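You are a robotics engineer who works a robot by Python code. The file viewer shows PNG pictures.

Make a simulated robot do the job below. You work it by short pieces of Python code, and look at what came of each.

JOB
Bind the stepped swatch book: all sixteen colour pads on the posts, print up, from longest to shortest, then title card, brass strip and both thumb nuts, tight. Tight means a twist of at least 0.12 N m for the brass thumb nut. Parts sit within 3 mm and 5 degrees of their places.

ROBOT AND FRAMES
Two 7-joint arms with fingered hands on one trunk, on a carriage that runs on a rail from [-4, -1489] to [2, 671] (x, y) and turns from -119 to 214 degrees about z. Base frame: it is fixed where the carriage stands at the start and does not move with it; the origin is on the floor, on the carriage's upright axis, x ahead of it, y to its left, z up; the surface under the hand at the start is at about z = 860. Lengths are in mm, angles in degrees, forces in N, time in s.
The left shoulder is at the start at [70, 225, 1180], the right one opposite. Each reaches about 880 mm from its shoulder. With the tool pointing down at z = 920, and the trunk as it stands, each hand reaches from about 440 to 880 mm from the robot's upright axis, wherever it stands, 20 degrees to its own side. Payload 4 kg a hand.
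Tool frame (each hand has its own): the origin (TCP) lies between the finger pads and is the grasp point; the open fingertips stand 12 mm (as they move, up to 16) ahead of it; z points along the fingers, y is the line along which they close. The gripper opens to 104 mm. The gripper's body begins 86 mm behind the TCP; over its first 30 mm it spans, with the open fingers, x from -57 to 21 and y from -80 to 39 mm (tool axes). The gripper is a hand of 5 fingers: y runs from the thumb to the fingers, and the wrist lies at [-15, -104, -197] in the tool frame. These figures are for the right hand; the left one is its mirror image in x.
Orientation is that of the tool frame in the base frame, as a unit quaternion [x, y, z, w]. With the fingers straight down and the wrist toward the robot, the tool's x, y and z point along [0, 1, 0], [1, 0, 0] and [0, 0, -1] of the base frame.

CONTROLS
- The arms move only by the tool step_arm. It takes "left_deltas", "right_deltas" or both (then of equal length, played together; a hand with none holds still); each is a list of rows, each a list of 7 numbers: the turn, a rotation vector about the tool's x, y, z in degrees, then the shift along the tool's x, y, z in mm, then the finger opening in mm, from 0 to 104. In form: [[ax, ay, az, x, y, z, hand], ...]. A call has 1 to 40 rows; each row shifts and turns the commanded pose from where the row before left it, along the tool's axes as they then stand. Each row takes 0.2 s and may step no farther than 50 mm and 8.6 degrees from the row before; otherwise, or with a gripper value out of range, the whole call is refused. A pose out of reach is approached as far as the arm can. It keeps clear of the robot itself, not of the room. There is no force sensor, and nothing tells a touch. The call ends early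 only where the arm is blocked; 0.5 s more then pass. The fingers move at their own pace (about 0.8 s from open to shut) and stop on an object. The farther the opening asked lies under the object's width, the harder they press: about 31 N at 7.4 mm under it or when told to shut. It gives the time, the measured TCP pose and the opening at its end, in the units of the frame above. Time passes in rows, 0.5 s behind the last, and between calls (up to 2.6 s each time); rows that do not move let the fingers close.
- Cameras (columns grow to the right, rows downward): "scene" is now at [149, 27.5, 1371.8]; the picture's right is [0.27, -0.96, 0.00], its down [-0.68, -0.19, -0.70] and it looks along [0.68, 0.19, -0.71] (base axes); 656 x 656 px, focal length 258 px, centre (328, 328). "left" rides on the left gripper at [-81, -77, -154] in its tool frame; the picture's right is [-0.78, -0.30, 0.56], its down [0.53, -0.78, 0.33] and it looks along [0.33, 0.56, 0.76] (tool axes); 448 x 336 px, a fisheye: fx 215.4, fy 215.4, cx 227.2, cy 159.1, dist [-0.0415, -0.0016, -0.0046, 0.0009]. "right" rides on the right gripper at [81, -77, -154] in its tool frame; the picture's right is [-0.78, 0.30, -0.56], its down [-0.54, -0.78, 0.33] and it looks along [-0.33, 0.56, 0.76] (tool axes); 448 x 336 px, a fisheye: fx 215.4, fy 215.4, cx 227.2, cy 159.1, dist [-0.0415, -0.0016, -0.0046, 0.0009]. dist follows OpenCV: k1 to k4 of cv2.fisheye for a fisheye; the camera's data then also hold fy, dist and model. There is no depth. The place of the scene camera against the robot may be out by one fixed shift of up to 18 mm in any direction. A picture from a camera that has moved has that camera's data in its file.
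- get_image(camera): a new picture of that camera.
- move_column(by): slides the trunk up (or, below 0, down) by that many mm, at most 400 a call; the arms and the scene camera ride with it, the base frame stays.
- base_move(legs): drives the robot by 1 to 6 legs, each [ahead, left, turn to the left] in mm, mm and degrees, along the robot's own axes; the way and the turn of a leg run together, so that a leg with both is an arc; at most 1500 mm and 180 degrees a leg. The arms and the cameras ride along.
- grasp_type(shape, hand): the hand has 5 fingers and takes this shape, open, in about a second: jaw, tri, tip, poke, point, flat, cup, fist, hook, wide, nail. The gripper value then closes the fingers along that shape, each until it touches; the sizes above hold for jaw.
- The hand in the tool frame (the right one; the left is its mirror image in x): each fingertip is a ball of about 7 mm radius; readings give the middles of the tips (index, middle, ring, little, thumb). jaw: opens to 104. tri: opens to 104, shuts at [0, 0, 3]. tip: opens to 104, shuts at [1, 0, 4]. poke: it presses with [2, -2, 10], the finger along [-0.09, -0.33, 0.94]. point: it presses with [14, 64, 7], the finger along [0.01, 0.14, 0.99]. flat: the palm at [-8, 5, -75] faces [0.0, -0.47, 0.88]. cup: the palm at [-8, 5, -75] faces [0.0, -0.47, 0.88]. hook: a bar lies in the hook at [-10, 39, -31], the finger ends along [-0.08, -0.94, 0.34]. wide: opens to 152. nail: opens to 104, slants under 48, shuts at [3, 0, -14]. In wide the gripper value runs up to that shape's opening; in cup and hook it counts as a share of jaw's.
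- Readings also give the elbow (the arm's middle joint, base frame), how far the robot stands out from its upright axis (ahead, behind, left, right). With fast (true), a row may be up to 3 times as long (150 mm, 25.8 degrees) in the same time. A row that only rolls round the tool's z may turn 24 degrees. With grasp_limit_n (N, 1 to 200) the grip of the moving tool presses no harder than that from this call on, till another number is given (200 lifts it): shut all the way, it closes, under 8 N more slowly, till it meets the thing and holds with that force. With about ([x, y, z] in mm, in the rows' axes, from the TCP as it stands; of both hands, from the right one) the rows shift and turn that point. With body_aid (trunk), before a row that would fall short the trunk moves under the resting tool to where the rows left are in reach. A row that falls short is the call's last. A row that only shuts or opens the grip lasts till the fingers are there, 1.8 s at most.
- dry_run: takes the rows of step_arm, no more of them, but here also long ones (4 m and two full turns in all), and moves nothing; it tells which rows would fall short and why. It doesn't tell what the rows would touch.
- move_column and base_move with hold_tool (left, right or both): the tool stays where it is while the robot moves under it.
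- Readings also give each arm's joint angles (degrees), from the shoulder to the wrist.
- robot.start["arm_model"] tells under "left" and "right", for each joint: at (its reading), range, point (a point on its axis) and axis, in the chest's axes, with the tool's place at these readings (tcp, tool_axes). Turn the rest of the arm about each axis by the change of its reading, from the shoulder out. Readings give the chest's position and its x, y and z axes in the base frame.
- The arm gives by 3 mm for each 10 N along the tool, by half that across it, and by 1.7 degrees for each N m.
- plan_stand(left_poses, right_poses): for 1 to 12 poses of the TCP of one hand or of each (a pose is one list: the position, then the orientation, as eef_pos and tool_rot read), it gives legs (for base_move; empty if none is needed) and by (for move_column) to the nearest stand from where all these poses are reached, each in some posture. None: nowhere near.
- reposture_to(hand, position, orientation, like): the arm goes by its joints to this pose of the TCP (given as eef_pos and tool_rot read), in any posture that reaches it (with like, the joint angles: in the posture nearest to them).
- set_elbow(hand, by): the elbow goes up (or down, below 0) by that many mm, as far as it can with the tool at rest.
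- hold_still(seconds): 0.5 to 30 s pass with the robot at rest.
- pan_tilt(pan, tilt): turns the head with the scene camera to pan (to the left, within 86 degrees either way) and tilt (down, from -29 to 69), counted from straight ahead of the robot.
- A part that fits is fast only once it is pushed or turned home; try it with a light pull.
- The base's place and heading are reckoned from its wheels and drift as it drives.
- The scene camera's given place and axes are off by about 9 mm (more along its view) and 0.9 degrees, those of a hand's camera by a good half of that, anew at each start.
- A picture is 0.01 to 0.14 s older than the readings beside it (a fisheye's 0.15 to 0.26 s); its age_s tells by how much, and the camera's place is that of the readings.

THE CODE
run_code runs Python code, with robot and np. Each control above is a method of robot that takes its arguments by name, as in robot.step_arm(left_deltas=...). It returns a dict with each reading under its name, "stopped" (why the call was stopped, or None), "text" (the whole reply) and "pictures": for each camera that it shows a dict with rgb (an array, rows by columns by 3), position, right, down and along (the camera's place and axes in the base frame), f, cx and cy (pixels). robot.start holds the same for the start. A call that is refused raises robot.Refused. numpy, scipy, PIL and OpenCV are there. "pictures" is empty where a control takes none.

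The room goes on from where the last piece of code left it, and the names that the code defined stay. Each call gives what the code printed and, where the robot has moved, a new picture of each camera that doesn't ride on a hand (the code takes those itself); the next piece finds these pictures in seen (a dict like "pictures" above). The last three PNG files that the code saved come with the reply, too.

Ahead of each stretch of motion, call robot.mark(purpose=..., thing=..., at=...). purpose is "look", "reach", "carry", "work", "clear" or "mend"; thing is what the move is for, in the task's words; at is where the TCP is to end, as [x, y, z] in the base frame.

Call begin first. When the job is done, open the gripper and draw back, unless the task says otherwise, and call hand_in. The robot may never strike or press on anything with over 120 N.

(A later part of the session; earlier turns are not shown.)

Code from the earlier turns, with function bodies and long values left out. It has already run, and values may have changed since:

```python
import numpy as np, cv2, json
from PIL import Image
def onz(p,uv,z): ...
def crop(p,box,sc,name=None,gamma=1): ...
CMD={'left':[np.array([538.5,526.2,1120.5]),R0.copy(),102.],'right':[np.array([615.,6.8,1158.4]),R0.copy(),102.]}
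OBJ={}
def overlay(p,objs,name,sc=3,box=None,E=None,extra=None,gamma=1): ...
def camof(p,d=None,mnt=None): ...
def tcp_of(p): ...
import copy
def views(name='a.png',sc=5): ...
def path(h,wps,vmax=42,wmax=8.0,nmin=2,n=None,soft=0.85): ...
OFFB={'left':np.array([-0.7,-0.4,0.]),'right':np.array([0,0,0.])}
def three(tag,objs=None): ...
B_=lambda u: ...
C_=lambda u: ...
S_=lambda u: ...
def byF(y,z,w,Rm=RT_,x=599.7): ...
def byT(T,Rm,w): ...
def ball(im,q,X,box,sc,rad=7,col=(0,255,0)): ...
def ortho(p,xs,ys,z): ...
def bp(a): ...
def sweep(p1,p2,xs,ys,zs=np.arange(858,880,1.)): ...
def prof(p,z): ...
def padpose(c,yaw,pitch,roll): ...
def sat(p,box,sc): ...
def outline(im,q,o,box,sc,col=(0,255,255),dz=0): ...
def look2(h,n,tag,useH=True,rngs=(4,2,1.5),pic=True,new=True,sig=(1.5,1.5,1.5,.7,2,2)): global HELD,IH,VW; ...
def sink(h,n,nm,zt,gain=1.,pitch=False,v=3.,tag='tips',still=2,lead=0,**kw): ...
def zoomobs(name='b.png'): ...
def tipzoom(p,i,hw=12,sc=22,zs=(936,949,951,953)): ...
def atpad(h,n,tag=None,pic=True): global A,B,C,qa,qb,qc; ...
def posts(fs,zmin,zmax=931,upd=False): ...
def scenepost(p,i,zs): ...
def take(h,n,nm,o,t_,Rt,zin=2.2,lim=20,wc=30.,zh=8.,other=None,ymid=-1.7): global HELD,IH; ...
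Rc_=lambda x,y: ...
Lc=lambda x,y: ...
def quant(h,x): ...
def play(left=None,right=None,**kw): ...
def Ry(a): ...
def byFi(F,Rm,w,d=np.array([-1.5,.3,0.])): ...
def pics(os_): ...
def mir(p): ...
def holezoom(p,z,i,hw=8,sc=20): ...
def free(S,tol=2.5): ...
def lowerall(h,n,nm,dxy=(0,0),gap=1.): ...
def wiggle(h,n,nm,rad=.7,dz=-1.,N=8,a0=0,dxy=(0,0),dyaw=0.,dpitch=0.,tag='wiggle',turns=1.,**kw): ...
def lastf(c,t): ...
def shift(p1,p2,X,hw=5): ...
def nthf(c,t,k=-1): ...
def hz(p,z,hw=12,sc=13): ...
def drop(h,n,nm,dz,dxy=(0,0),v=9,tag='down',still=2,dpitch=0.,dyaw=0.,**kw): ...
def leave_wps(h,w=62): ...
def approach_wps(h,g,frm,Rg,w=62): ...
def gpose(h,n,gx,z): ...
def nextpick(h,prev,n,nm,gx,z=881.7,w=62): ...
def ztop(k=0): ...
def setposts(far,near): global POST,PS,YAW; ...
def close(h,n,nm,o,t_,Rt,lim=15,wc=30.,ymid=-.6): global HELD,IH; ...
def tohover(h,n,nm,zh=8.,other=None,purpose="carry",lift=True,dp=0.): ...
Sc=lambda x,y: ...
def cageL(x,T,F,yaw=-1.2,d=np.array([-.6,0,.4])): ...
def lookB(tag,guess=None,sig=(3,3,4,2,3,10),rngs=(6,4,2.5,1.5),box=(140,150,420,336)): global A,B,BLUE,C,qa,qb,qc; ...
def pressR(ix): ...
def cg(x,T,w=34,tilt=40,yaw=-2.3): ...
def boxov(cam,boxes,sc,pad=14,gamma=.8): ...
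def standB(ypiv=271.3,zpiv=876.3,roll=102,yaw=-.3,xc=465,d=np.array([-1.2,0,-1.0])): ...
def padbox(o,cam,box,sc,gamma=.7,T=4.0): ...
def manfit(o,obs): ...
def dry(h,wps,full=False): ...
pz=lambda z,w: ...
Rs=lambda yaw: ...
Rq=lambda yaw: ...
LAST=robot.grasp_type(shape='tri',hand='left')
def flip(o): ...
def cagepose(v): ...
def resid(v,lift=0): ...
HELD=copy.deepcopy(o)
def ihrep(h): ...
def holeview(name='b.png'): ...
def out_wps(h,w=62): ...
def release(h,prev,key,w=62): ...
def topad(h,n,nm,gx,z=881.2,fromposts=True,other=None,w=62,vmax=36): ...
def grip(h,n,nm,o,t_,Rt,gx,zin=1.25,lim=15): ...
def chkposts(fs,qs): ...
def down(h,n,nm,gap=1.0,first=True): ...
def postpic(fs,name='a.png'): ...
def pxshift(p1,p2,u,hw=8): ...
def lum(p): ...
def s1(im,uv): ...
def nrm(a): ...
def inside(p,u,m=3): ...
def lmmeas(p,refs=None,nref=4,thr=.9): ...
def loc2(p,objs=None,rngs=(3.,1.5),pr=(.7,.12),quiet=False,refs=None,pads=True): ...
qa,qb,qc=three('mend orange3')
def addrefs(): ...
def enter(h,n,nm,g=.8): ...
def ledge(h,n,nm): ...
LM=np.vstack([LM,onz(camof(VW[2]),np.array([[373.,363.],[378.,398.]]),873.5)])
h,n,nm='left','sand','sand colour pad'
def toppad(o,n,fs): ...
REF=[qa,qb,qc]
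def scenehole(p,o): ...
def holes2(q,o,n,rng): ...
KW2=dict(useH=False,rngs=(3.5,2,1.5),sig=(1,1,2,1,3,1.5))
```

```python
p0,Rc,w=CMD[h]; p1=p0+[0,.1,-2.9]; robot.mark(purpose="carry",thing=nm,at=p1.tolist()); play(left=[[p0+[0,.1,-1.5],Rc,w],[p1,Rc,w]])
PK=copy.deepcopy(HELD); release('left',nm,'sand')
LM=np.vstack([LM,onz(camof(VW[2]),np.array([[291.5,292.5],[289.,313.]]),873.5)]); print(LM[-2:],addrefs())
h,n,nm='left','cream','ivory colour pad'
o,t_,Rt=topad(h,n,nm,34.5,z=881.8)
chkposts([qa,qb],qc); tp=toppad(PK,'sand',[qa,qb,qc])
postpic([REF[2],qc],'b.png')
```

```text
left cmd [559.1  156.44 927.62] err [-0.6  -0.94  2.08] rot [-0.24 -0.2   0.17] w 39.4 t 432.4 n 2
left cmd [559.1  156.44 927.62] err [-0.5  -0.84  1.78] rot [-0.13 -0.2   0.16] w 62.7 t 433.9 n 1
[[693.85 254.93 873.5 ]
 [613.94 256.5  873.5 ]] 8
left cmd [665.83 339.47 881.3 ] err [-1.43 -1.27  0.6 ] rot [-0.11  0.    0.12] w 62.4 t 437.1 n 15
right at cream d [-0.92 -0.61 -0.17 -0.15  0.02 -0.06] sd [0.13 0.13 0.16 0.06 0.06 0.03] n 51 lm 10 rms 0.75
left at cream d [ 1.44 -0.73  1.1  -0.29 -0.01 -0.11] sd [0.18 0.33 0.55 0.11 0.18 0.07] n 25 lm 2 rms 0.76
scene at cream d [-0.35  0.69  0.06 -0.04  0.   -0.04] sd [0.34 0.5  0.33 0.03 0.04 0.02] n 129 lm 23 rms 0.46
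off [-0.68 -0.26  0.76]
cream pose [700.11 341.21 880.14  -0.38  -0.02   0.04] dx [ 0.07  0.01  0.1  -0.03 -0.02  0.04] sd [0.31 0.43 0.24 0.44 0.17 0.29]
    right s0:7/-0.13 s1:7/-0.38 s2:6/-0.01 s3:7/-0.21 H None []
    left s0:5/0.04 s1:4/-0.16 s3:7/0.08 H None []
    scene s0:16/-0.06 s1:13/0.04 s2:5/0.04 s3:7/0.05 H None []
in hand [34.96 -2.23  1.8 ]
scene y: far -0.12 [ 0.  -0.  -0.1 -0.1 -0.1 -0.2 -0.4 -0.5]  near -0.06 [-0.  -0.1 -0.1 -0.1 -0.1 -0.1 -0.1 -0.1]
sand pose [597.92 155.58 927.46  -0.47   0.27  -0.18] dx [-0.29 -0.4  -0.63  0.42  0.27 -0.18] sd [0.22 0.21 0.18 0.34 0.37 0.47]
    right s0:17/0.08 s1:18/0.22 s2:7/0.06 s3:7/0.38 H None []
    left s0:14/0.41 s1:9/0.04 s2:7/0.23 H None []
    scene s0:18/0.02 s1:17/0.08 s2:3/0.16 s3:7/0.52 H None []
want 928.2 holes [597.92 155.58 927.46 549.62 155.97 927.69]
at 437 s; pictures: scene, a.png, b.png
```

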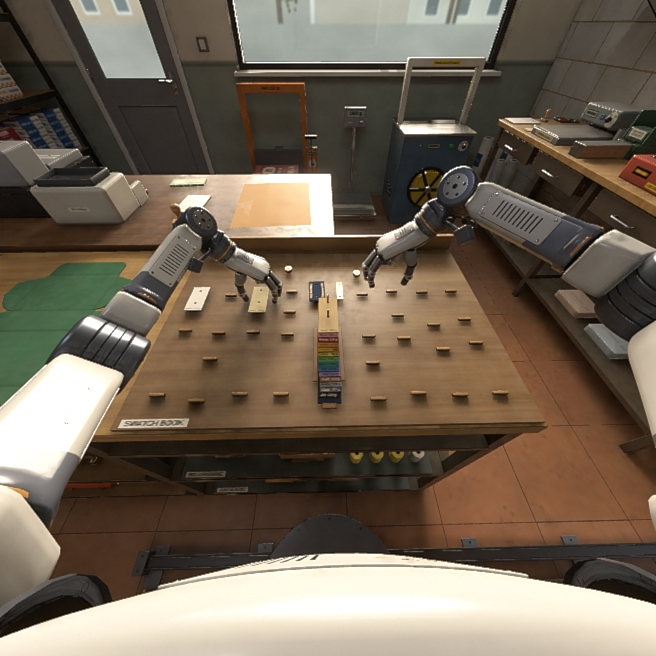

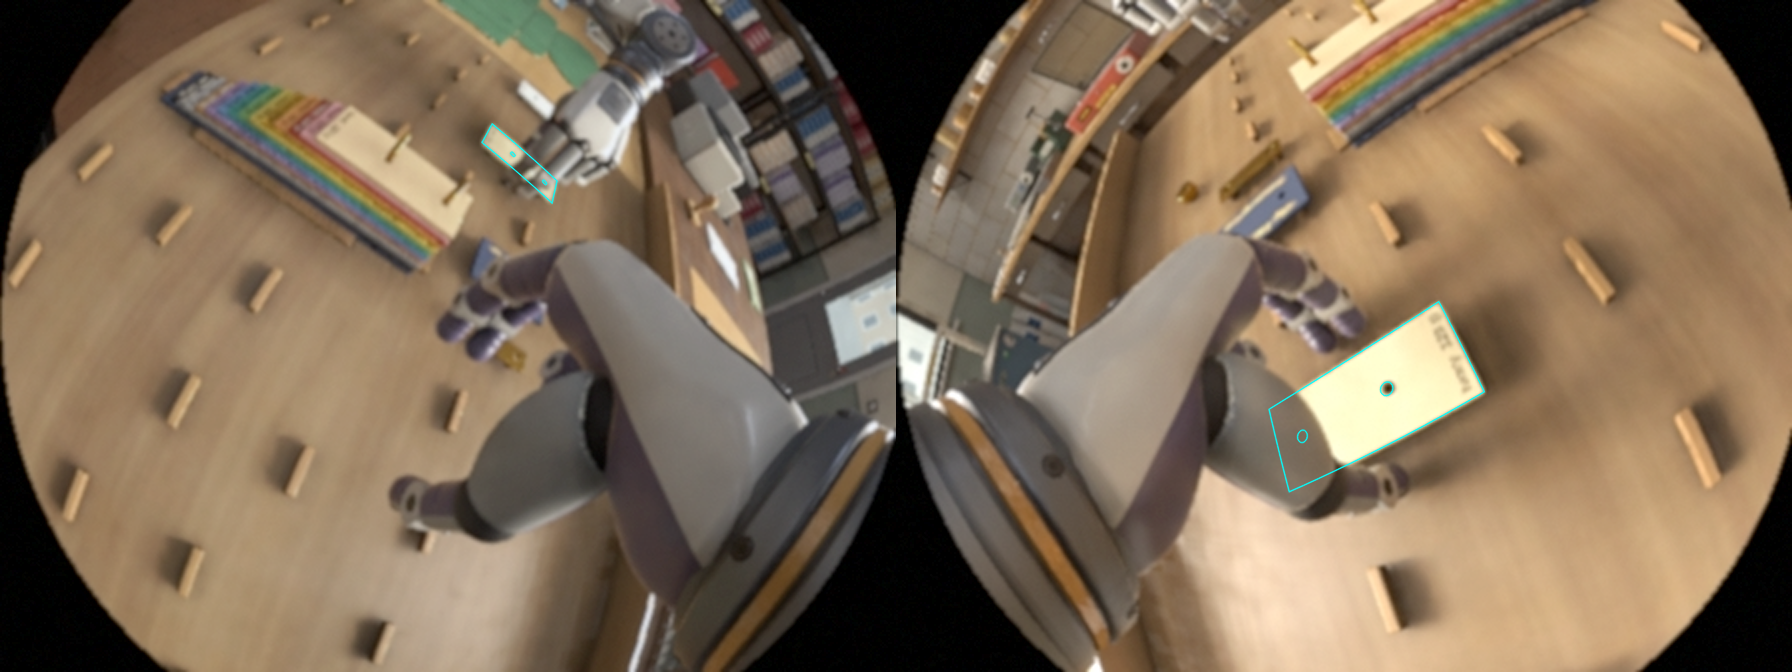

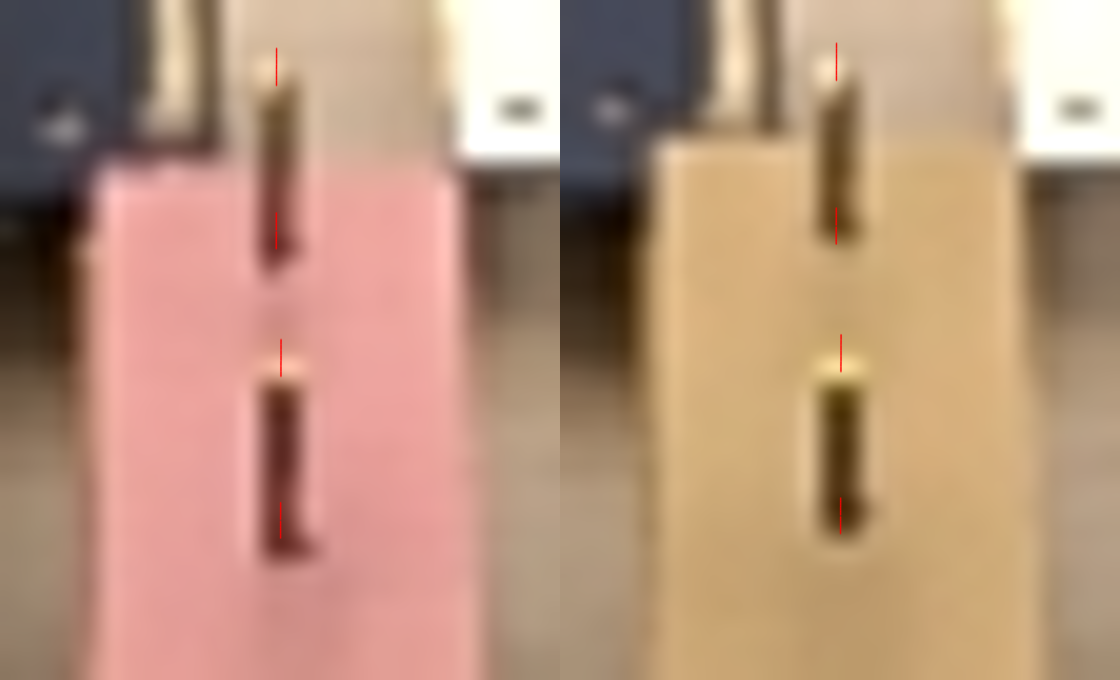

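```python
REF=[qa,qb,qc]; OFFB['left']=np.array([-.3,.3,1.2])
close(h,n,nm,o,t_,Rt,15,ymid=-.5)
S=tohover(h,n,nm,zh=13); ihrep(h); holeview()
```

```text
left cmd [665.83 339.47 881.3 ] err [-1.63 -1.07  0.6 ] rot [-0.11  0.11  0.12] w 38.7 t 438.4 n 1
[[-9.2, 26.5, 3.6], [8.1, 26.1, 4.7], [24.5, -7.0, -61.0], [35.0, -7.6, -67.4], [0.8, -28.4, 3.3]]
left cmd [563.64 155.52 968.68] err [-1.74 -1.32  2.52] rot [-0.   -0.11 -0.06] w 39.1 t 441.5 n 14
off [-0.31 -0.78  1.63] [ 0.06  0.11 -0.01] sd [0.19 0.2  0.18] | by hand: err [ 0.09 -1.08 -0.12 -1.07] z [968.45 968.38]
cream pose [596.89 155.27 969.42  -0.35  -0.73   0.63] dx [-1.4   0.21  0.58  0.56 -0.65  0.09] sd [0.15 0.15 0.19 0.32 0.32 0.72]
    left s0:6/1.16 s1:5/0.17 s3:1/1.30 H [1.] [ 0.42 -0.19]
    right s0:6/0.17 s1:9/0.52 s2:7/0.44 s3:7/0.06 H [0.] [0.34 0.26]
    scene s0:7/-0.22 s1:6/0.33 s2:2/-0.56 s3:6/0.50 H [0. 0. 1. 1.] [-0.19  0.13 -0.19  0.13 -0.02 -0.25 -0.02 -0.25]
FIT err [-1.31 -0.53 -1.52 -0.99] z [969.42 968.81] edges [12, 29, 21] in-hand move [-1.41 -0.53 -0.97] width 39.1
gx 33.5 pinch y,z [-0.72  1.32] ypr [-0.52  0.84  0.58]
at 442 s; pictures: scene, a.png, b.png
```

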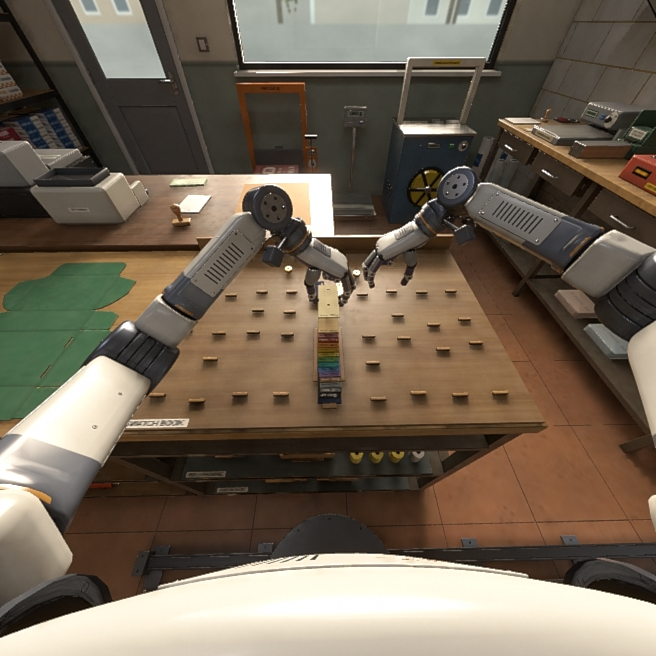

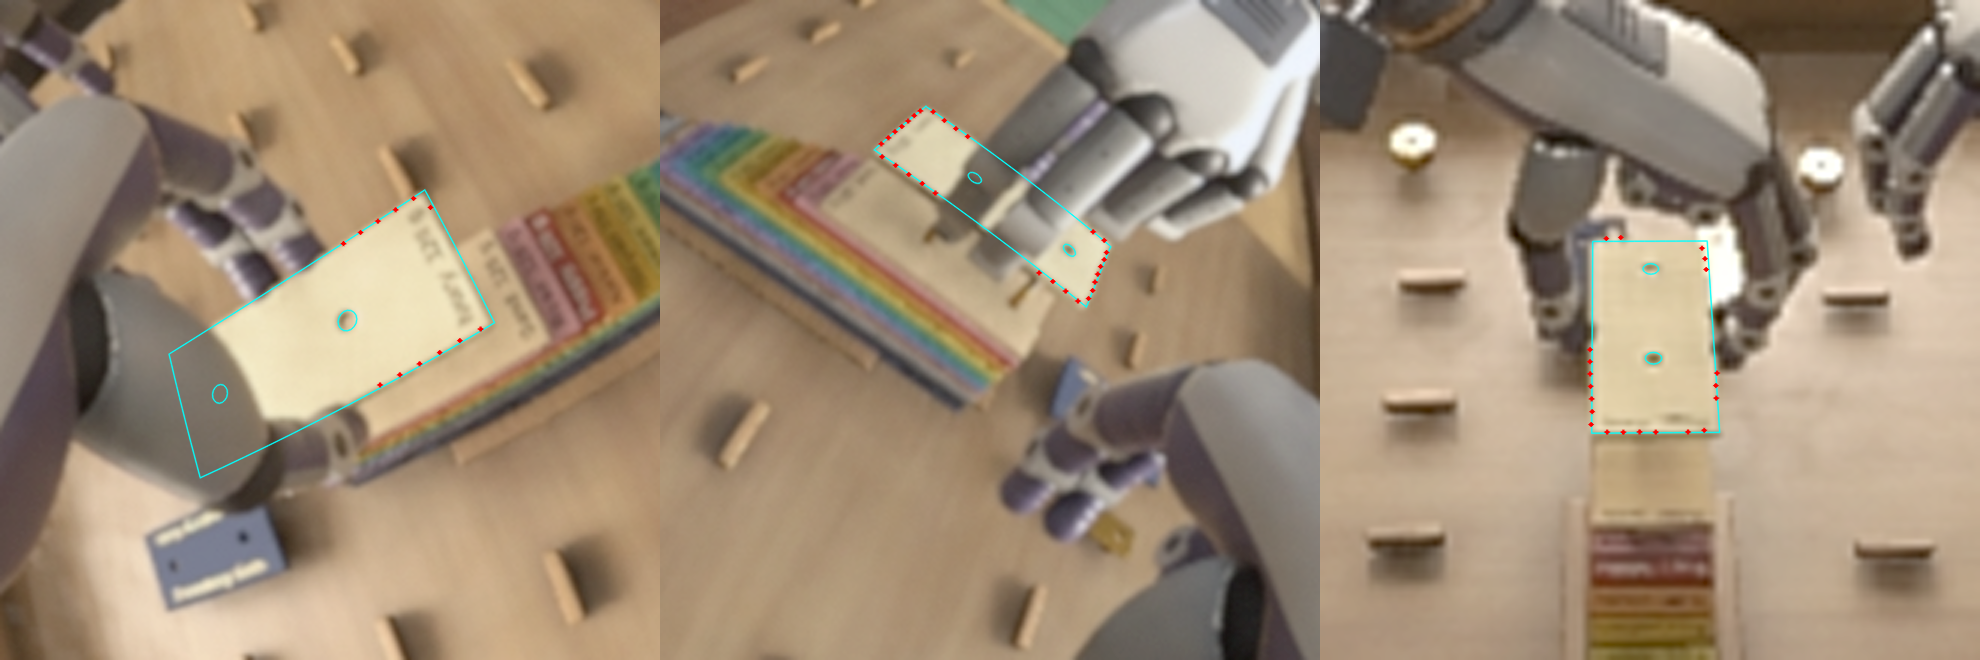

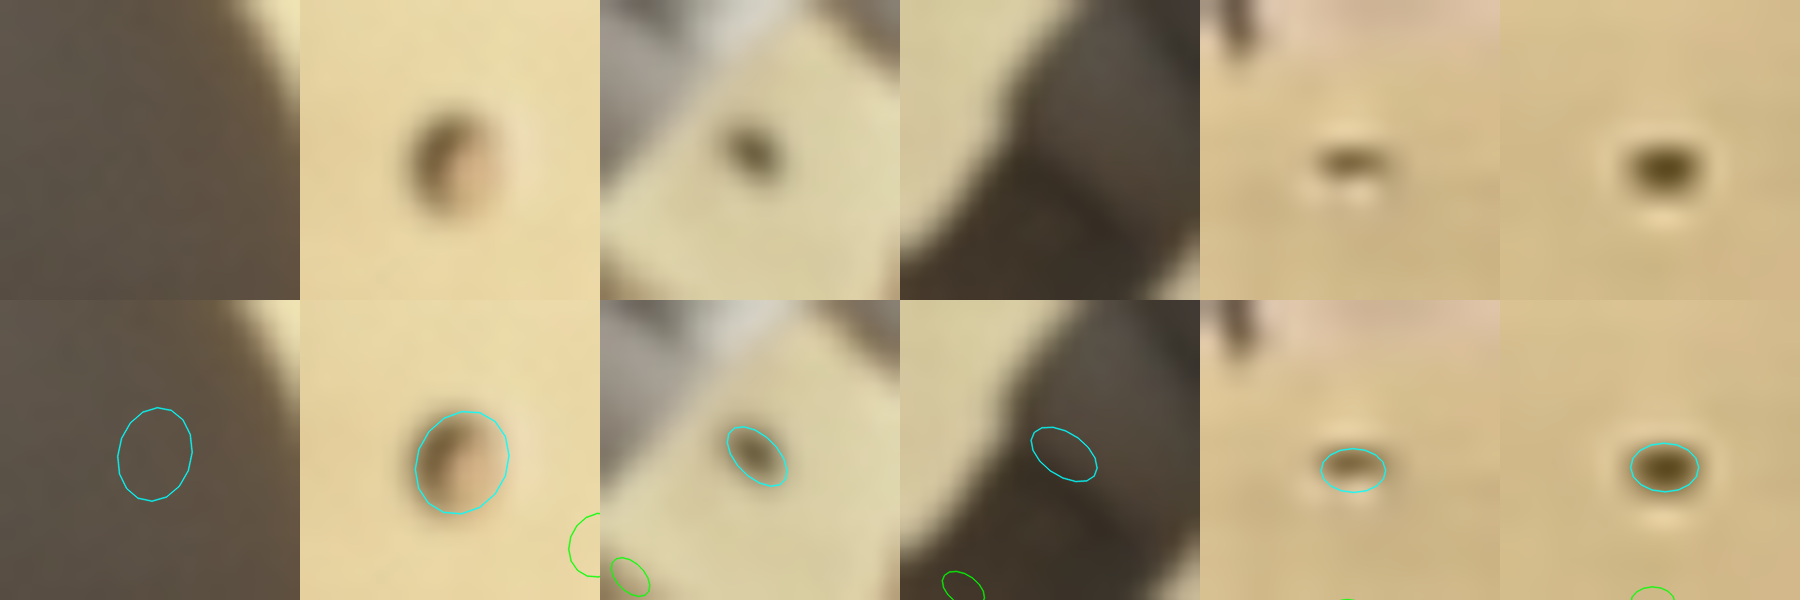

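```python
def enter(h,n,nm,g=.8,g0=.85):
    S=sink(h,n,nm,956.6,gain=g0,pitch=True,v=6,pic=False,rngs=(2.5,1.5))
    if np.abs(S['err']).max()>1.6 or min(S['cnt'][:2])<9 or S['z'].min()<955.0: views(); holeview(); print('CHECK'); return S,False
    S=sink(h,n,nm,951.4,gain=g,lead=1+(np.abs(S['err']).max()>.9),v=2.5,useH=False,rngs=(2.5,1.5)); ihrep(h); holeview()
    return S,(S['z'].max()<953.5 and np.abs(S['dz']).max()<1.2)
S,ok=enter(h,n,nm); print(ok)
```

```text
corr [  1.21   0.72 -12.41] [ 0.01  0.62 -0.46]
left cmd [564.85 156.25 956.27] err [-0.75 -1.95 -0.17] rot [-0.12 -0.05  0.06] w 38.8 t 442.6 n 5
off [ 0.57 -0.18  1.66] [-0.16 -0.08 -0.06] sd [0.17 0.17 0.16] | by hand: err [0.77 0.48 0.56 0.45] z [956.79 956.53]
cream pose [599.04 156.05 956.59  -0.82  -0.4    0.53] dx [ 0.07 -0.25 -0.25  0.03 -0.1   0.12] sd [0.15 0.15 0.2  0.29 0.33 0.76]
    left s0:6/0.49 s1:5/0.14 s3:3/1.45 H [1.] [ 0.1  -0.31]
    right s0:4/0.01 s1:8/0.38 s2:7/0.34 s3:7/0.01 H [0.] [0.05 0.29]
    scene s0:7/0.10 s1:7/0.17 s2:3/0.04 s3:7/0.10 H [0. 0. 1. 1.] [-0.3  -0.04 -0.3  -0.04 -0.19 -0.12 -0.19 -0.12]
FIT err [0.84 0.25 0.63 0.19] z [956.59 956.25] edges [14, 26, 24] in-hand move [0.07 0.23 0.2 ] width 38.8
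corr [-0.59 -0.17 -5.02] [-0.   -0.   -0.06]
left cmd [564.27 156.08 951.25] err [-1.87 -0.58 -0.65] rot [-0.12 -0.05  0.24] w 38.8 t 443.9 n 6
off [-0.03 -0.29  1.1 ] [-0.1  -0.07  0.01] sd [0.16 0.16 0.16] | by hand: err [-0.34 -0.02 -0.55 -0.08] z [951.   950.68]
cream pose [598.2  156.28 950.62  -0.62   0.01   0.64] dx [ 0.34  0.39 -0.15  0.19  0.4   0.04] sd [0.24 0.28 0.33 0.4  0.49 0.79]
    left s0:6/0.41 s1:5/0.10 s3:6/1.18 H None []
    right s0:4/0.11 s1:8/0.29 s2:7/0.28 s3:7/-0.07 H None []
    scene s0:7/0.08 s1:7/0.08 s2:4/-0.09 s3:7/-0.11 H None []
FIT err [-0.    0.48 -0.21  0.25] z [950.62 950.63] edges [17, 26, 25] in-hand move [ 0.33 -0.5   0.38] width 38.8
gx 34.0 pinch y,z [-0.86  1.72] ypr [-0.74  0.54  0.73]
True
at 444 s; pictures: scene, a.png, b.png
```

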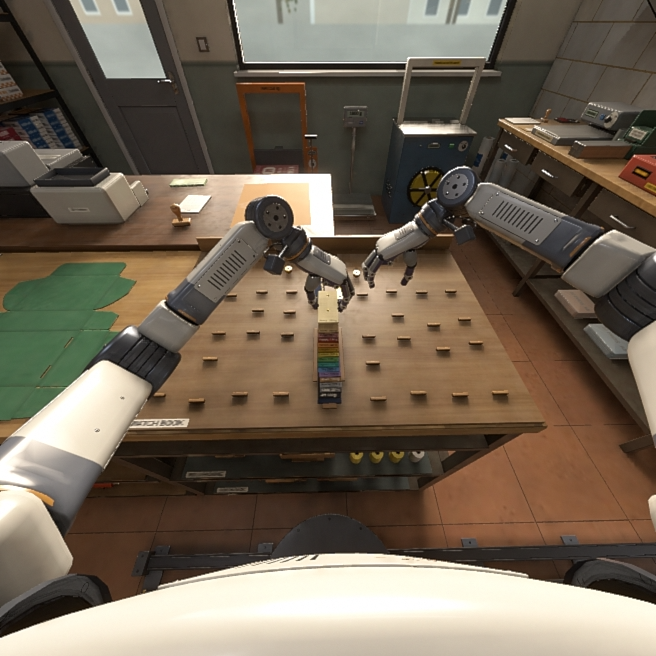

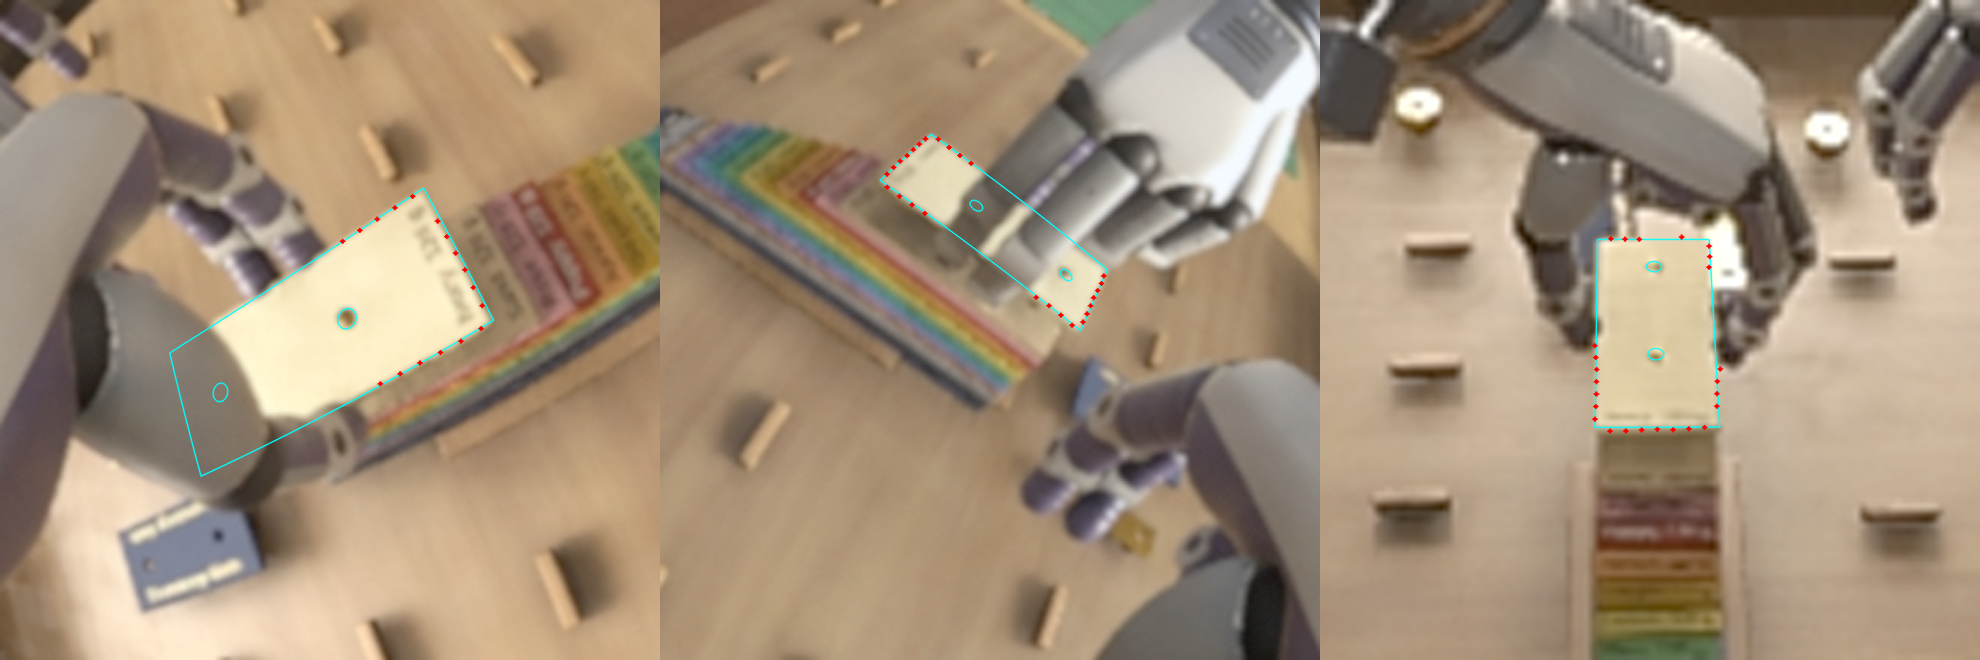

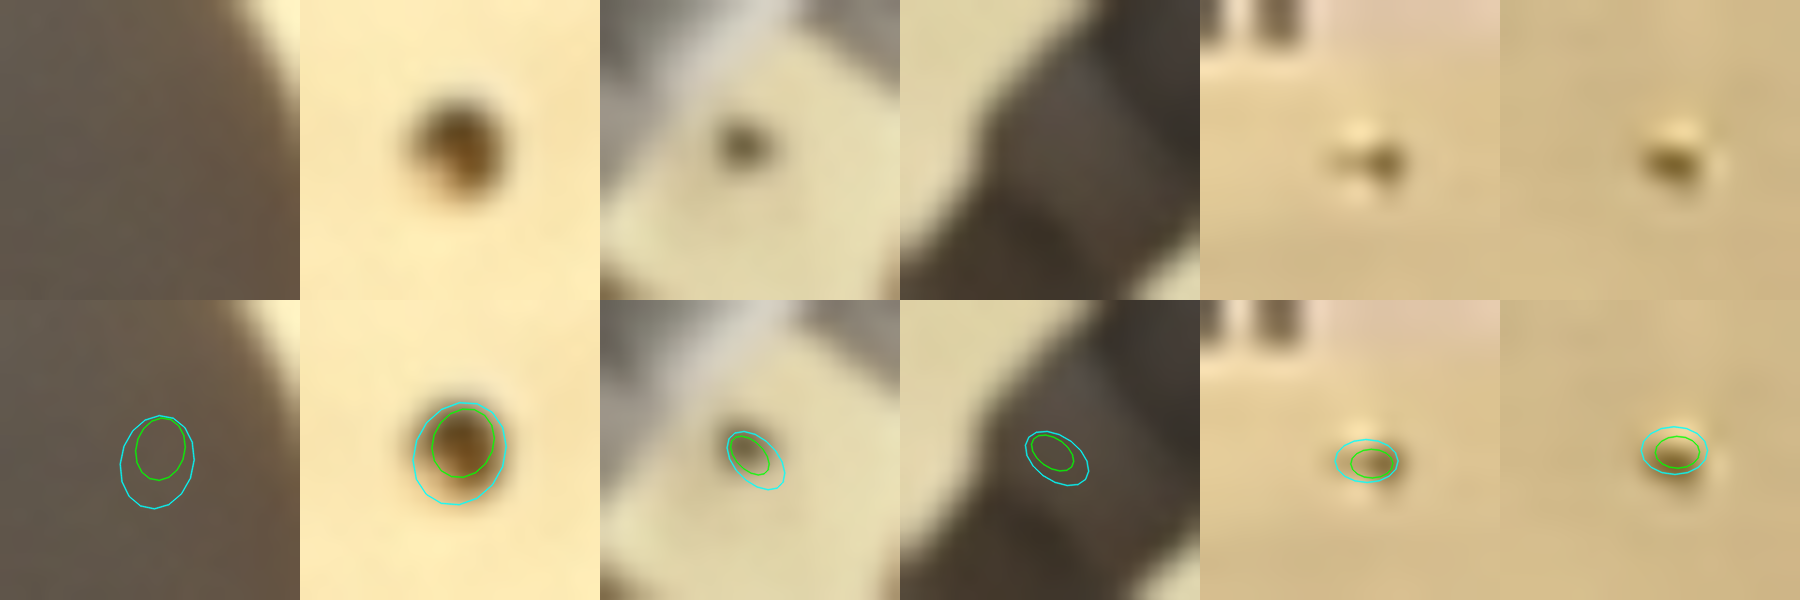

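```python
S=sink(h,n,nm,936.0,gain=.4,v=6,tag='ledge',pic=False,**KW2); ihrep(h)
if np.abs(S['dz']).max()<2 and np.abs(S['err']).max()<1.2:
    S=sink(h,n,nm,932.0,gain=.65,pitch=True,lead=1,v=1.1,tag='past',pic=False,**KW2); ihrep(h)
views(); holeview()
```

```text
corr [  0.04  -0.13 -14.62] [ 0.   -0.   -0.11]
left cmd [564.31 155.95 936.62] err [-1.21 -0.45 -0.22] rot [-0.12 -0.05  0.34] w 38.8 t 445.0 n 5
off [-0.39 -0.38  0.61] [-0.09 -0.04  0.11] sd [0.15 0.16 0.22] | by hand: err [-0.32  0.26 -0.53  0.04] z [935.48 935.52]
cream pose [597.84 155.95 934.79  -0.66   0.42   0.77] dx [-0.04 -0.09 -0.47 -0.03  0.37  0.12] sd [0.24 0.31 0.38 0.46 0.56 0.79]
    left s0:6/0.26 s1:4/0.07 s3:6/0.98 H None []
    right s0:4/0.09 s1:7/0.04 s2:7/0.14 s3:7/-0.10 H None []
    scene s0:7/-0.01 s1:5/0.09 s2:4/0.00 s3:6/-0.12 H None []
FIT err [-0.36  0.15 -0.57 -0.04] z [934.79 935.15] edges [16, 25, 22] in-hand move [-0.03  0.11  0.69] width 38.8
gx 33.9 pinch y,z [-0.77  2.19] ypr [-0.71  0.17  0.85]
corr [ 0.29 -0.01 -3.02] [-0.   -0.27 -0.15]
left cmd [564.6  155.94 933.61] err [ 0.2  -0.84  0.29] rot [-0.12  0.22 -0.19] w 39.0 t 446.3 n 6
off [ 0.28 -0.25  1.31] [-0.12  0.17 -0.17] sd [0.15 0.15 0.21] | by hand: err [0.6  0.01 0.39 0.19] z [932.52 932.81]
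cream pose [598.8  155.63 933.1   -1.23  -0.23   0.51] dx [ 0.   -0.1   0.24 -0.13 -0.58 -0.23] sd [0.25 0.31 0.38 0.48 0.57 0.78]
    left s0:6/0.29 s1:5/0.08 s3:6/1.01 H None []
    right s0:4/0.18 s1:8/0.11 s2:6/0.27 s3:7/-0.15 H None []
    scene s0:6/-0.11 s1:6/-0.08 s2:4/-0.09 s3:6/0.29 H None []
FIT err [ 0.6  -0.17  0.4   0.12] z [933.1  932.91] edges [17, 25, 22] in-hand move [ 0.    0.18 -0.59] width 39.0
gx 33.9 pinch y,z [-0.67  1.95] ypr [-0.58  0.74  0.63]
at 446 s; pictures: scene, a.png, b.png
```

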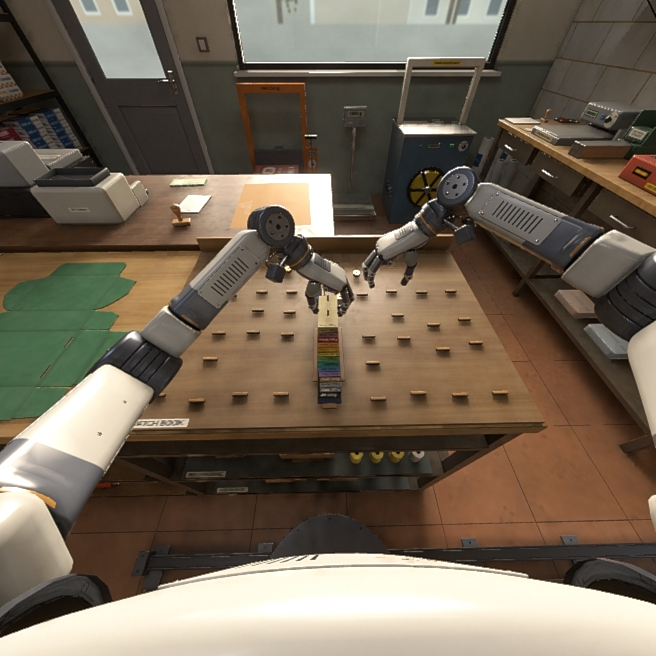

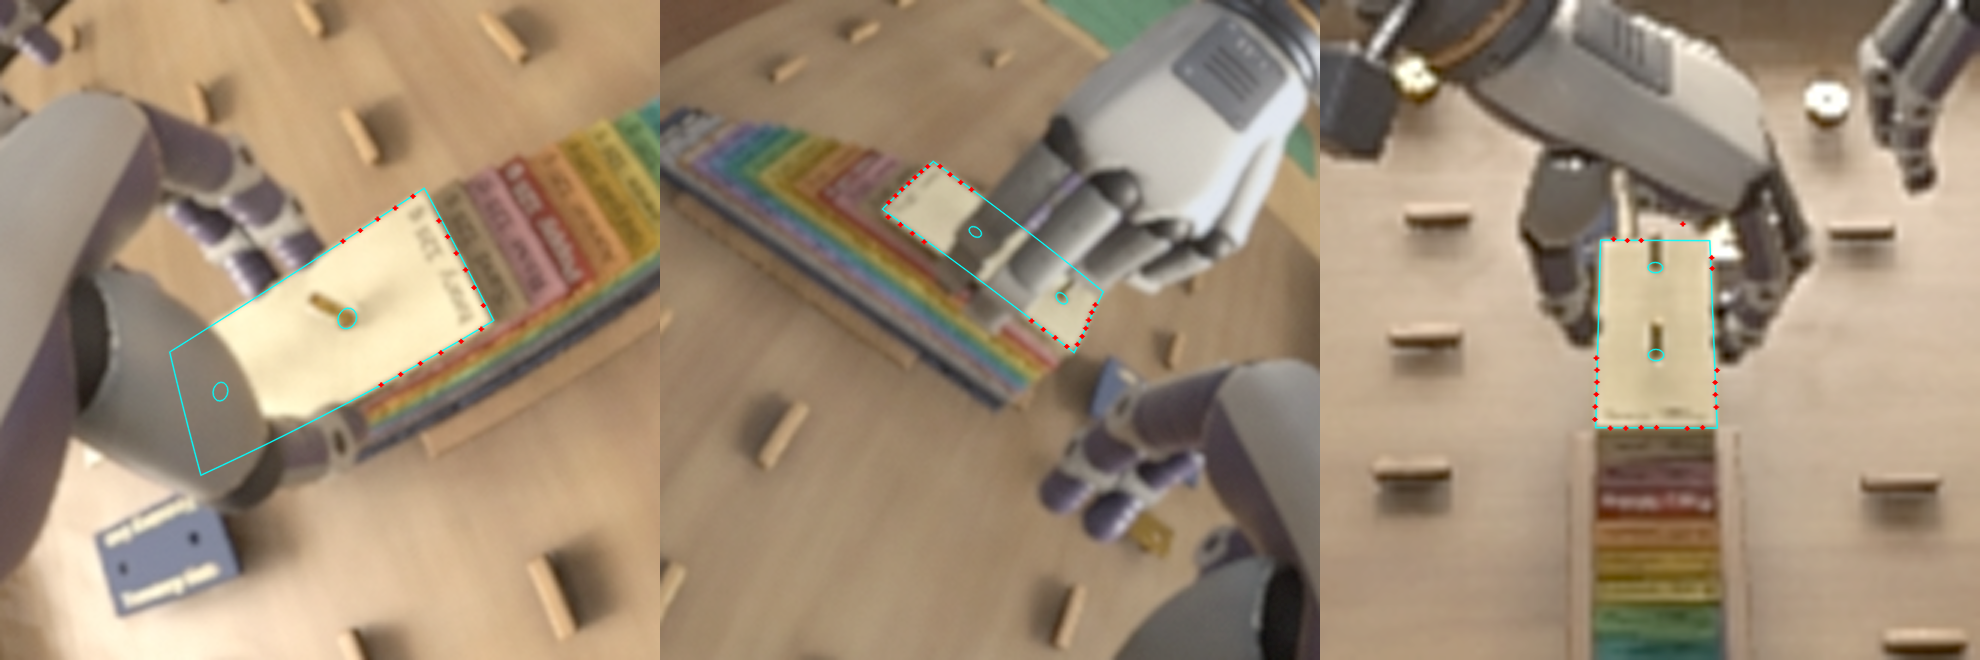

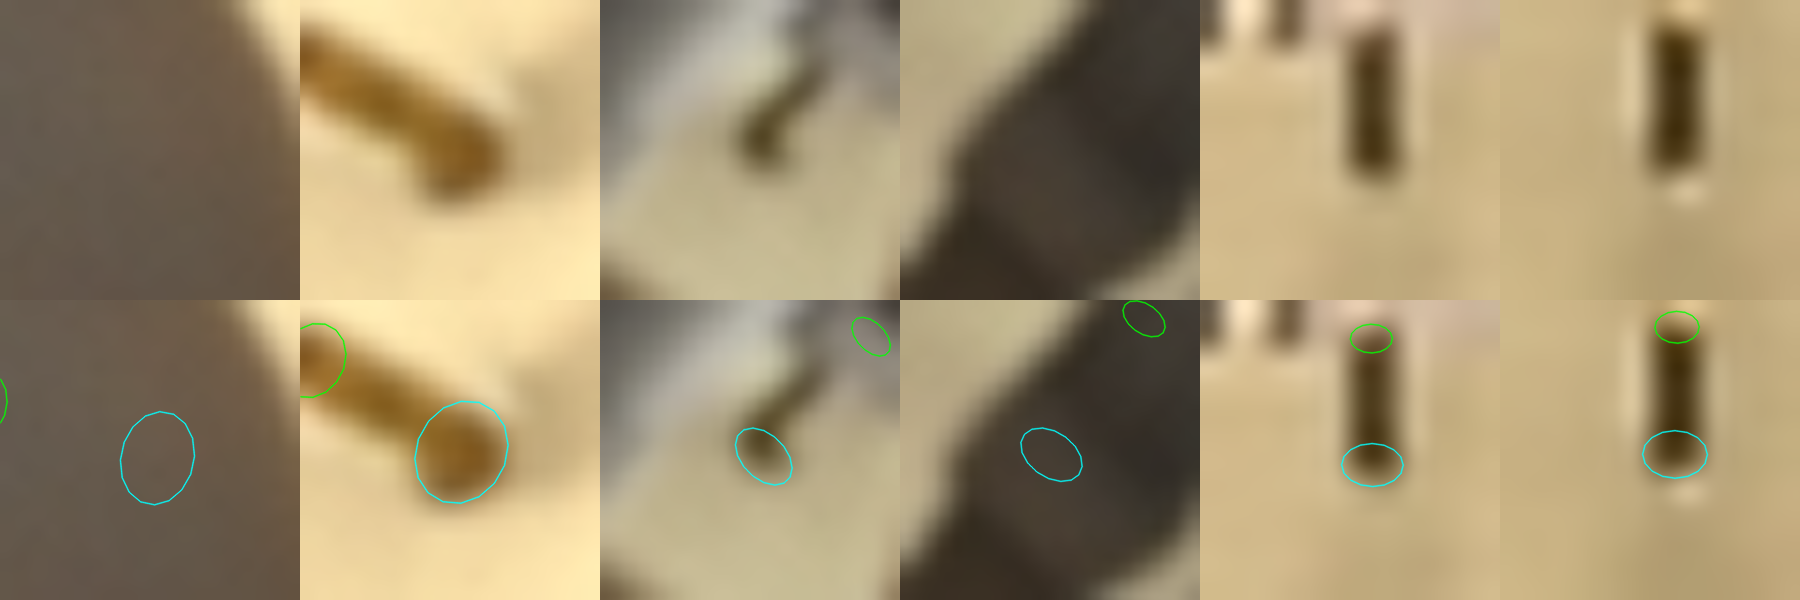

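```python
p0,Rc,w=CMD[h]; p1=p0+[-.2,0,-1.2]; robot.mark(purpose="carry",thing=nm,at=p1.tolist()); play(left=[[p1,Rc,w]])
PK=copy.deepcopy(HELD); release('left',nm,'cream')
LM=np.vstack([LM,onz(camof(VW[2]),np.array([[261.5,292.5],[258.,309.5]]),873.5)]); print(LM[-2:],addrefs())
h,n,nm='left','white','white colour pad'
o,t_,Rt=topad(h,n,nm,29.5,z=881.8)
chkposts([qa,qb],qc); tp=toppad(PK,'cream',[qa,qc])
postpic([REF[2],qc],'b.png')
```

```text
left cmd [564.4  155.94 932.41] err [ 0.1  -1.14  0.69] rot [-0.12  0.22 -0.19] w 39.0 t 446.8 n 1
left cmd [564.4  155.94 932.41] err [ 0.   -2.34  1.79] rot [-0.12  0.22 -0.19] w 61.9 t 448.1 n 1
[[696.59 340.24 873.5 ]
 [629.4  340.33 873.5 ]] 11
left cmd [672.14 509.64 881.3 ] err [-2.24 -1.34 13.3 ] rot [0.   0.   0.01] w 61.9 t 452.4 n 20
Traceback (most recent call last):
  File "code277", line 5, in <module>
    o,t_,Rt=topad(h,n,nm,29.5,z=881.8)
            ~~~~~^^^^^^^^^^^^^^^^^^^^^
  File "code200", line 12, in topad
    play(**kw); return atpad(h,n)
    ~~~~^^^^^^
  File "code108", line 14, in play
    def play(left=None,right=None,**kw): return _play1(left=quant('left',left),right=quant('right',right),**kw)
                                                ~~~~~~^^^^^^^^^^^^^^^^^^^^^^^^^^^^^^^^^^^^^^^^^^^^^^^^^^^^^^^^^
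  File "code39", line 9, in play
    if e>tol or er>tol*.4 or r['stopped']: raise Off('%s is off by %.1f mm, %.1f deg'%(h,e,er))
                                           ^^^^^^^^^^^^^^^^^^^^^^^^^^^^^^^^^^^^^^^^^^^^^^^^^^^^
Off: left is off by 13.6 mm, 0.0 deg
at 452 s; pictures: scene
```

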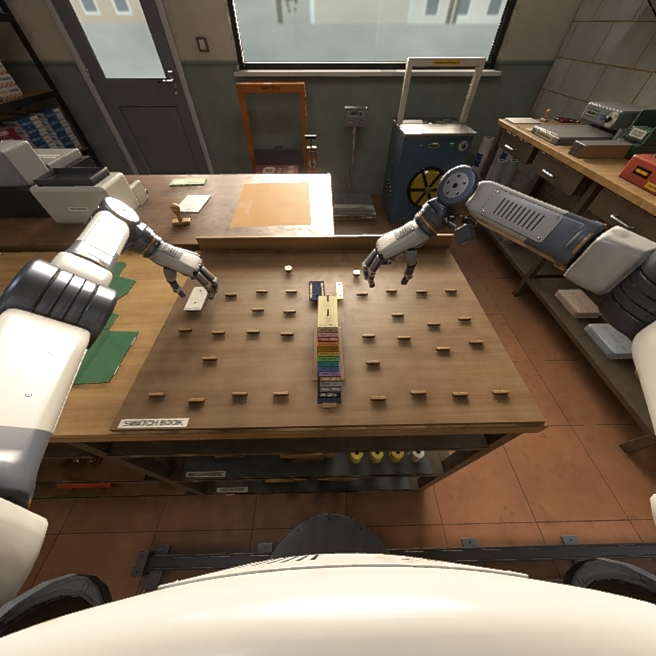

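```python
print(LAST['text'])
qa,qb,qc=three('at white'); t_,Rt=tcp_of(qb); print(t_)
Image.fromarray(np.hstack([overlay(camof(qb),[OBJ['white']],None,2,gamma=.8),crop(qc,(140,230,252,342),6)])).save('a.png')
```

```text
clock: 452.4
left_eef_pos: [669.9, 508.3, 894.6]
left_tool_rot: [1.0, -0.003, 0.0, 0.0]
left_width: 61.9
left_shape: tri
left_fingertips: [[-8.2, 37.3, 4.0], [8.8, 38.1, 4.5], [24.9, -8.0, -55.9], [36.3, -7.8, -62.6], [0.1, -39.1, 3.5]]
left_joint angles: [78.9, 23.5, -47.0, 9.1, 85.9, -96.6, -106.5]
left_elbow: [386.8, 503.6, 1127.1]
left hand out of reach, approached as far as the arm can: row 17 (row 17: the arm is stretched; short by 8.0 mm and 0.0 degrees)
right_eef_pos: [625.0, 10.8, 965.2]
right_tool_rot: [0.003, 1.0, 0.002, 0.001]
right_width: 62.0
right_shape: tri
right_fingertips: [[7.7, 37.5, 3.9], [-8.8, 38.4, 3.9], [-24.7, -6.4, -55.9], [-36.9, -8.5, -61.2], [0.4, -38.9, 3.6]]
right_joint angles: [85.9, 35.6, -85.0, 67.9, 118.3, -72.0, -62.5]
right_elbow: [356.0, -247.5, 1160.5]
left joints allow a turn about the tool's z of: [0.0, 0.0]
trunk travel left (down, up): [-673.0, 267.0]
robot x, y, heading: [0.7, 157.6, 0.0]
stands out: [731.0, 228.0, 732.0, 1869.0]
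chest position: [0.5, 159.7, 1176.8]
chest axes: [[1.0, -0.0008, 0.0002], [0.0008, 1.0, 0.0], [-0.0002, 0.0, 1.0]]
head pan, tilt: [0.1, 49.9]
right at white d [-1.06 -0.63 -0.99 -0.16  0.05 -0.03] sd [0.14 0.14 0.17 0.07 0.06 0.03] n 41 lm 11 rms 1.21
left at white d [ 1.7   1.24 -0.13  0.02 -0.02 -0.01] sd [0.33 0.42 0.76 0.2  0.2  0.18] n 28 lm 0 rms 0.5
scene at white d [-0.28 -0.02 -0.02  0.   -0.02 -0.03] sd [0.33 0.43 0.3  0.03 0.04 0.02] n 82 lm 23 rms 0.36
[670.71 509.19 894.44]
at 452 s; pictures: a.png
```

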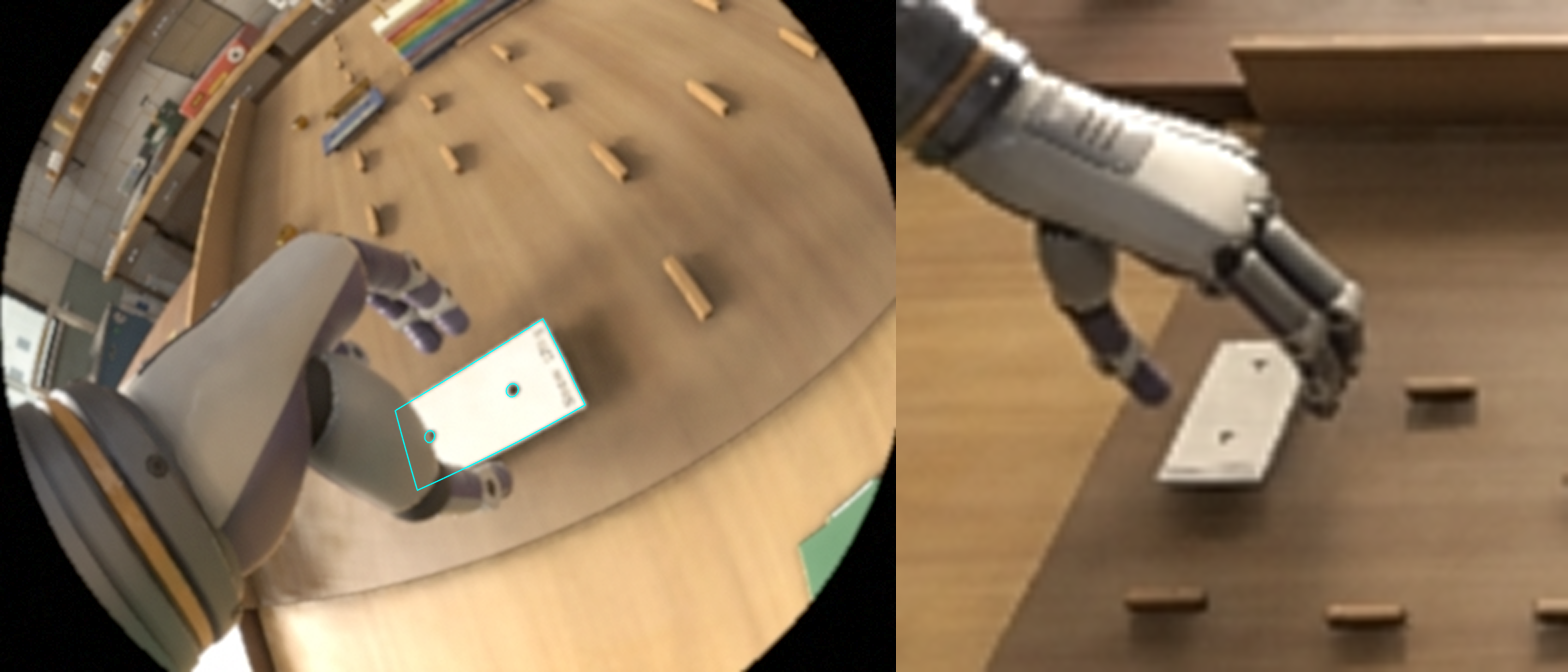

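```python
print(robot.dry_run(left_deltas=[[0,0,0,0,0,0,62]])['text'])
print(robot.dry_run(left_deltas=[[0,0,0,-17,0,0,62],[0,0,0,0,0,13,62],[0,0,0,0,0,6,62],[0,0,0,0,0,8,62],[0,0,0,0,0,8,62],[0,0,0,0,0,8,62]])['text'])
for k in range(-3,1): pass
g,Rg=gpose(h,n,29.5,881.8); print(g)
```

```text
every row is in reach
left fingertips at the last pose, as now bent (base frame): [[661.0, 468.0, 892.0], [678.0, 468.0, 892.0], [695.0, 513.0, 952.0], [706.0, 514.0, 958.0], [670.0, 545.0, 893.0]]
every row is in reach
left fingertips at the last pose, as now bent (base frame): [[644.0, 468.0, 849.0], [661.0, 468.0, 849.0], [678.0, 513.0, 909.0], [689.0, 514.0, 915.0], [653.0, 545.0, 850.0]]
[672.14 509.64 881.3 ]
at 452 s; pictures: scene
```

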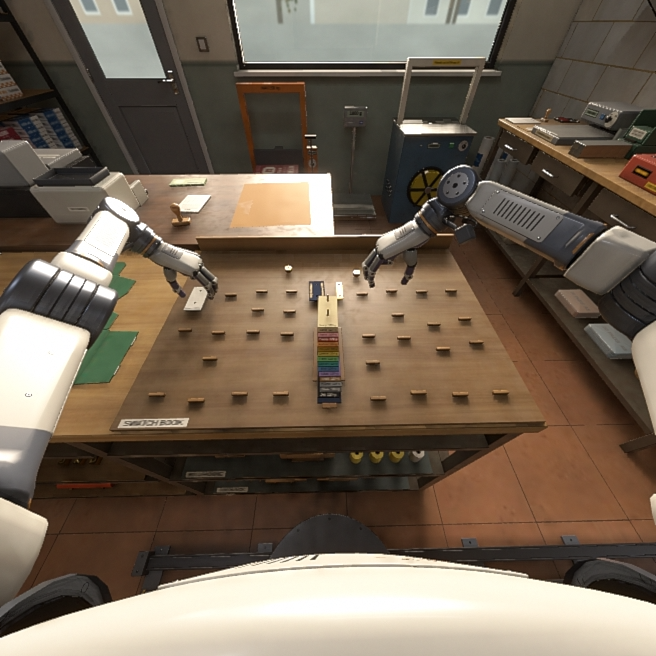

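```python
CMD['left']=[np.array([669.7,506.1,896.0]),Rg,62.]
g,Rg=gpose(h,n,47,882.3); p0=CMD[h][0]
pl=path(h,[(np.r_[p0[:2]*.25+g[:2]*.75,891.],Rg,62.),(g,Rg,62.)],vmax=9)
robot.mark(purpose="reach",thing=nm,at=g.tolist()); play(left=pl+[pl[-1]]*2)
print(LAST['left_joint angles'])
o,t_,Rt=atpad(h,n)
chkposts([qa,qb],qc); tp=toppad(PK,'cream',[qa,qc])
postpic([REF[2],qc],'b.png')
```

```text
left cmd [654.64 509.75 881.8 ] err [0.56 0.65 1.2 ] rot [-0.11  0.    0.01] w 61.9 t 453.9 n 7
[69.4, 29.7, -38.8, 27.7, 82.8, -97.5, -98.3]
right at white d [-0.86 -0.66 -0.37 -0.02  0.03 -0.03] sd [0.13 0.13 0.16 0.06 0.06 0.02] n 37 lm 9 rms 0.31
left at white d [ 1.46  1.37  0.07  0.01 -0.01 -0.01] sd [0.37 0.48 0.82 0.2  0.2  0.2 ] n 18 lm 0 rms 0.59
scene at white d [-0.43  0.95 -0.1  -0.06 -0.02 -0.04] sd [0.36 0.51 0.35 0.04 0.04 0.02] n 74 lm 23 rms 0.57
off [ 1.63  1.54 -0.14]
white pose [701.35 511.37 880.01  -0.38   0.    -0.01] dx [-0.   -0.03  0.01 -0.03  0.   -0.01] sd [0.35 0.58 0.27 0.55 0.19 0.29]
    right s2:6/-0.00 s3:7/-0.39 H None []
    left s0:3/-0.00 s1:1/-0.06 s3:7/0.07 H None []
    scene s0:13/-0.03 s1:6/-0.12 s3:7/0.09 H None []
in hand [45.08 -0.42  1.62]
scene y: far -0.18 [-0.2 -0.2 -0.2 -0.2 -0.2 -0.2 -0.2 -0.3]  near -0.07 [-0.  -0.1 -0.1 -0.1 -0.1 -0.1 -0.1 -0.1]
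cream pose [598.75 156.2  930.88  -0.99   0.77   0.12] dx [ 0.56  0.44 -1.   -0.09  0.77  0.12] sd [0.26 0.26 0.32 0.43 0.51 0.67]
    right s0:14/0.04 s1:16/-0.01 s2:7/0.13 s3:7/0.05 H None []
    scene s0:16/-0.11 s1:16/-0.09 s2:6/0.13 s3:7/0.34 H None []
want 932.2 holes [598.75 156.2  930.88 550.47 157.03 931.53]
at 454 s; pictures: scene, a.png, b.png
```

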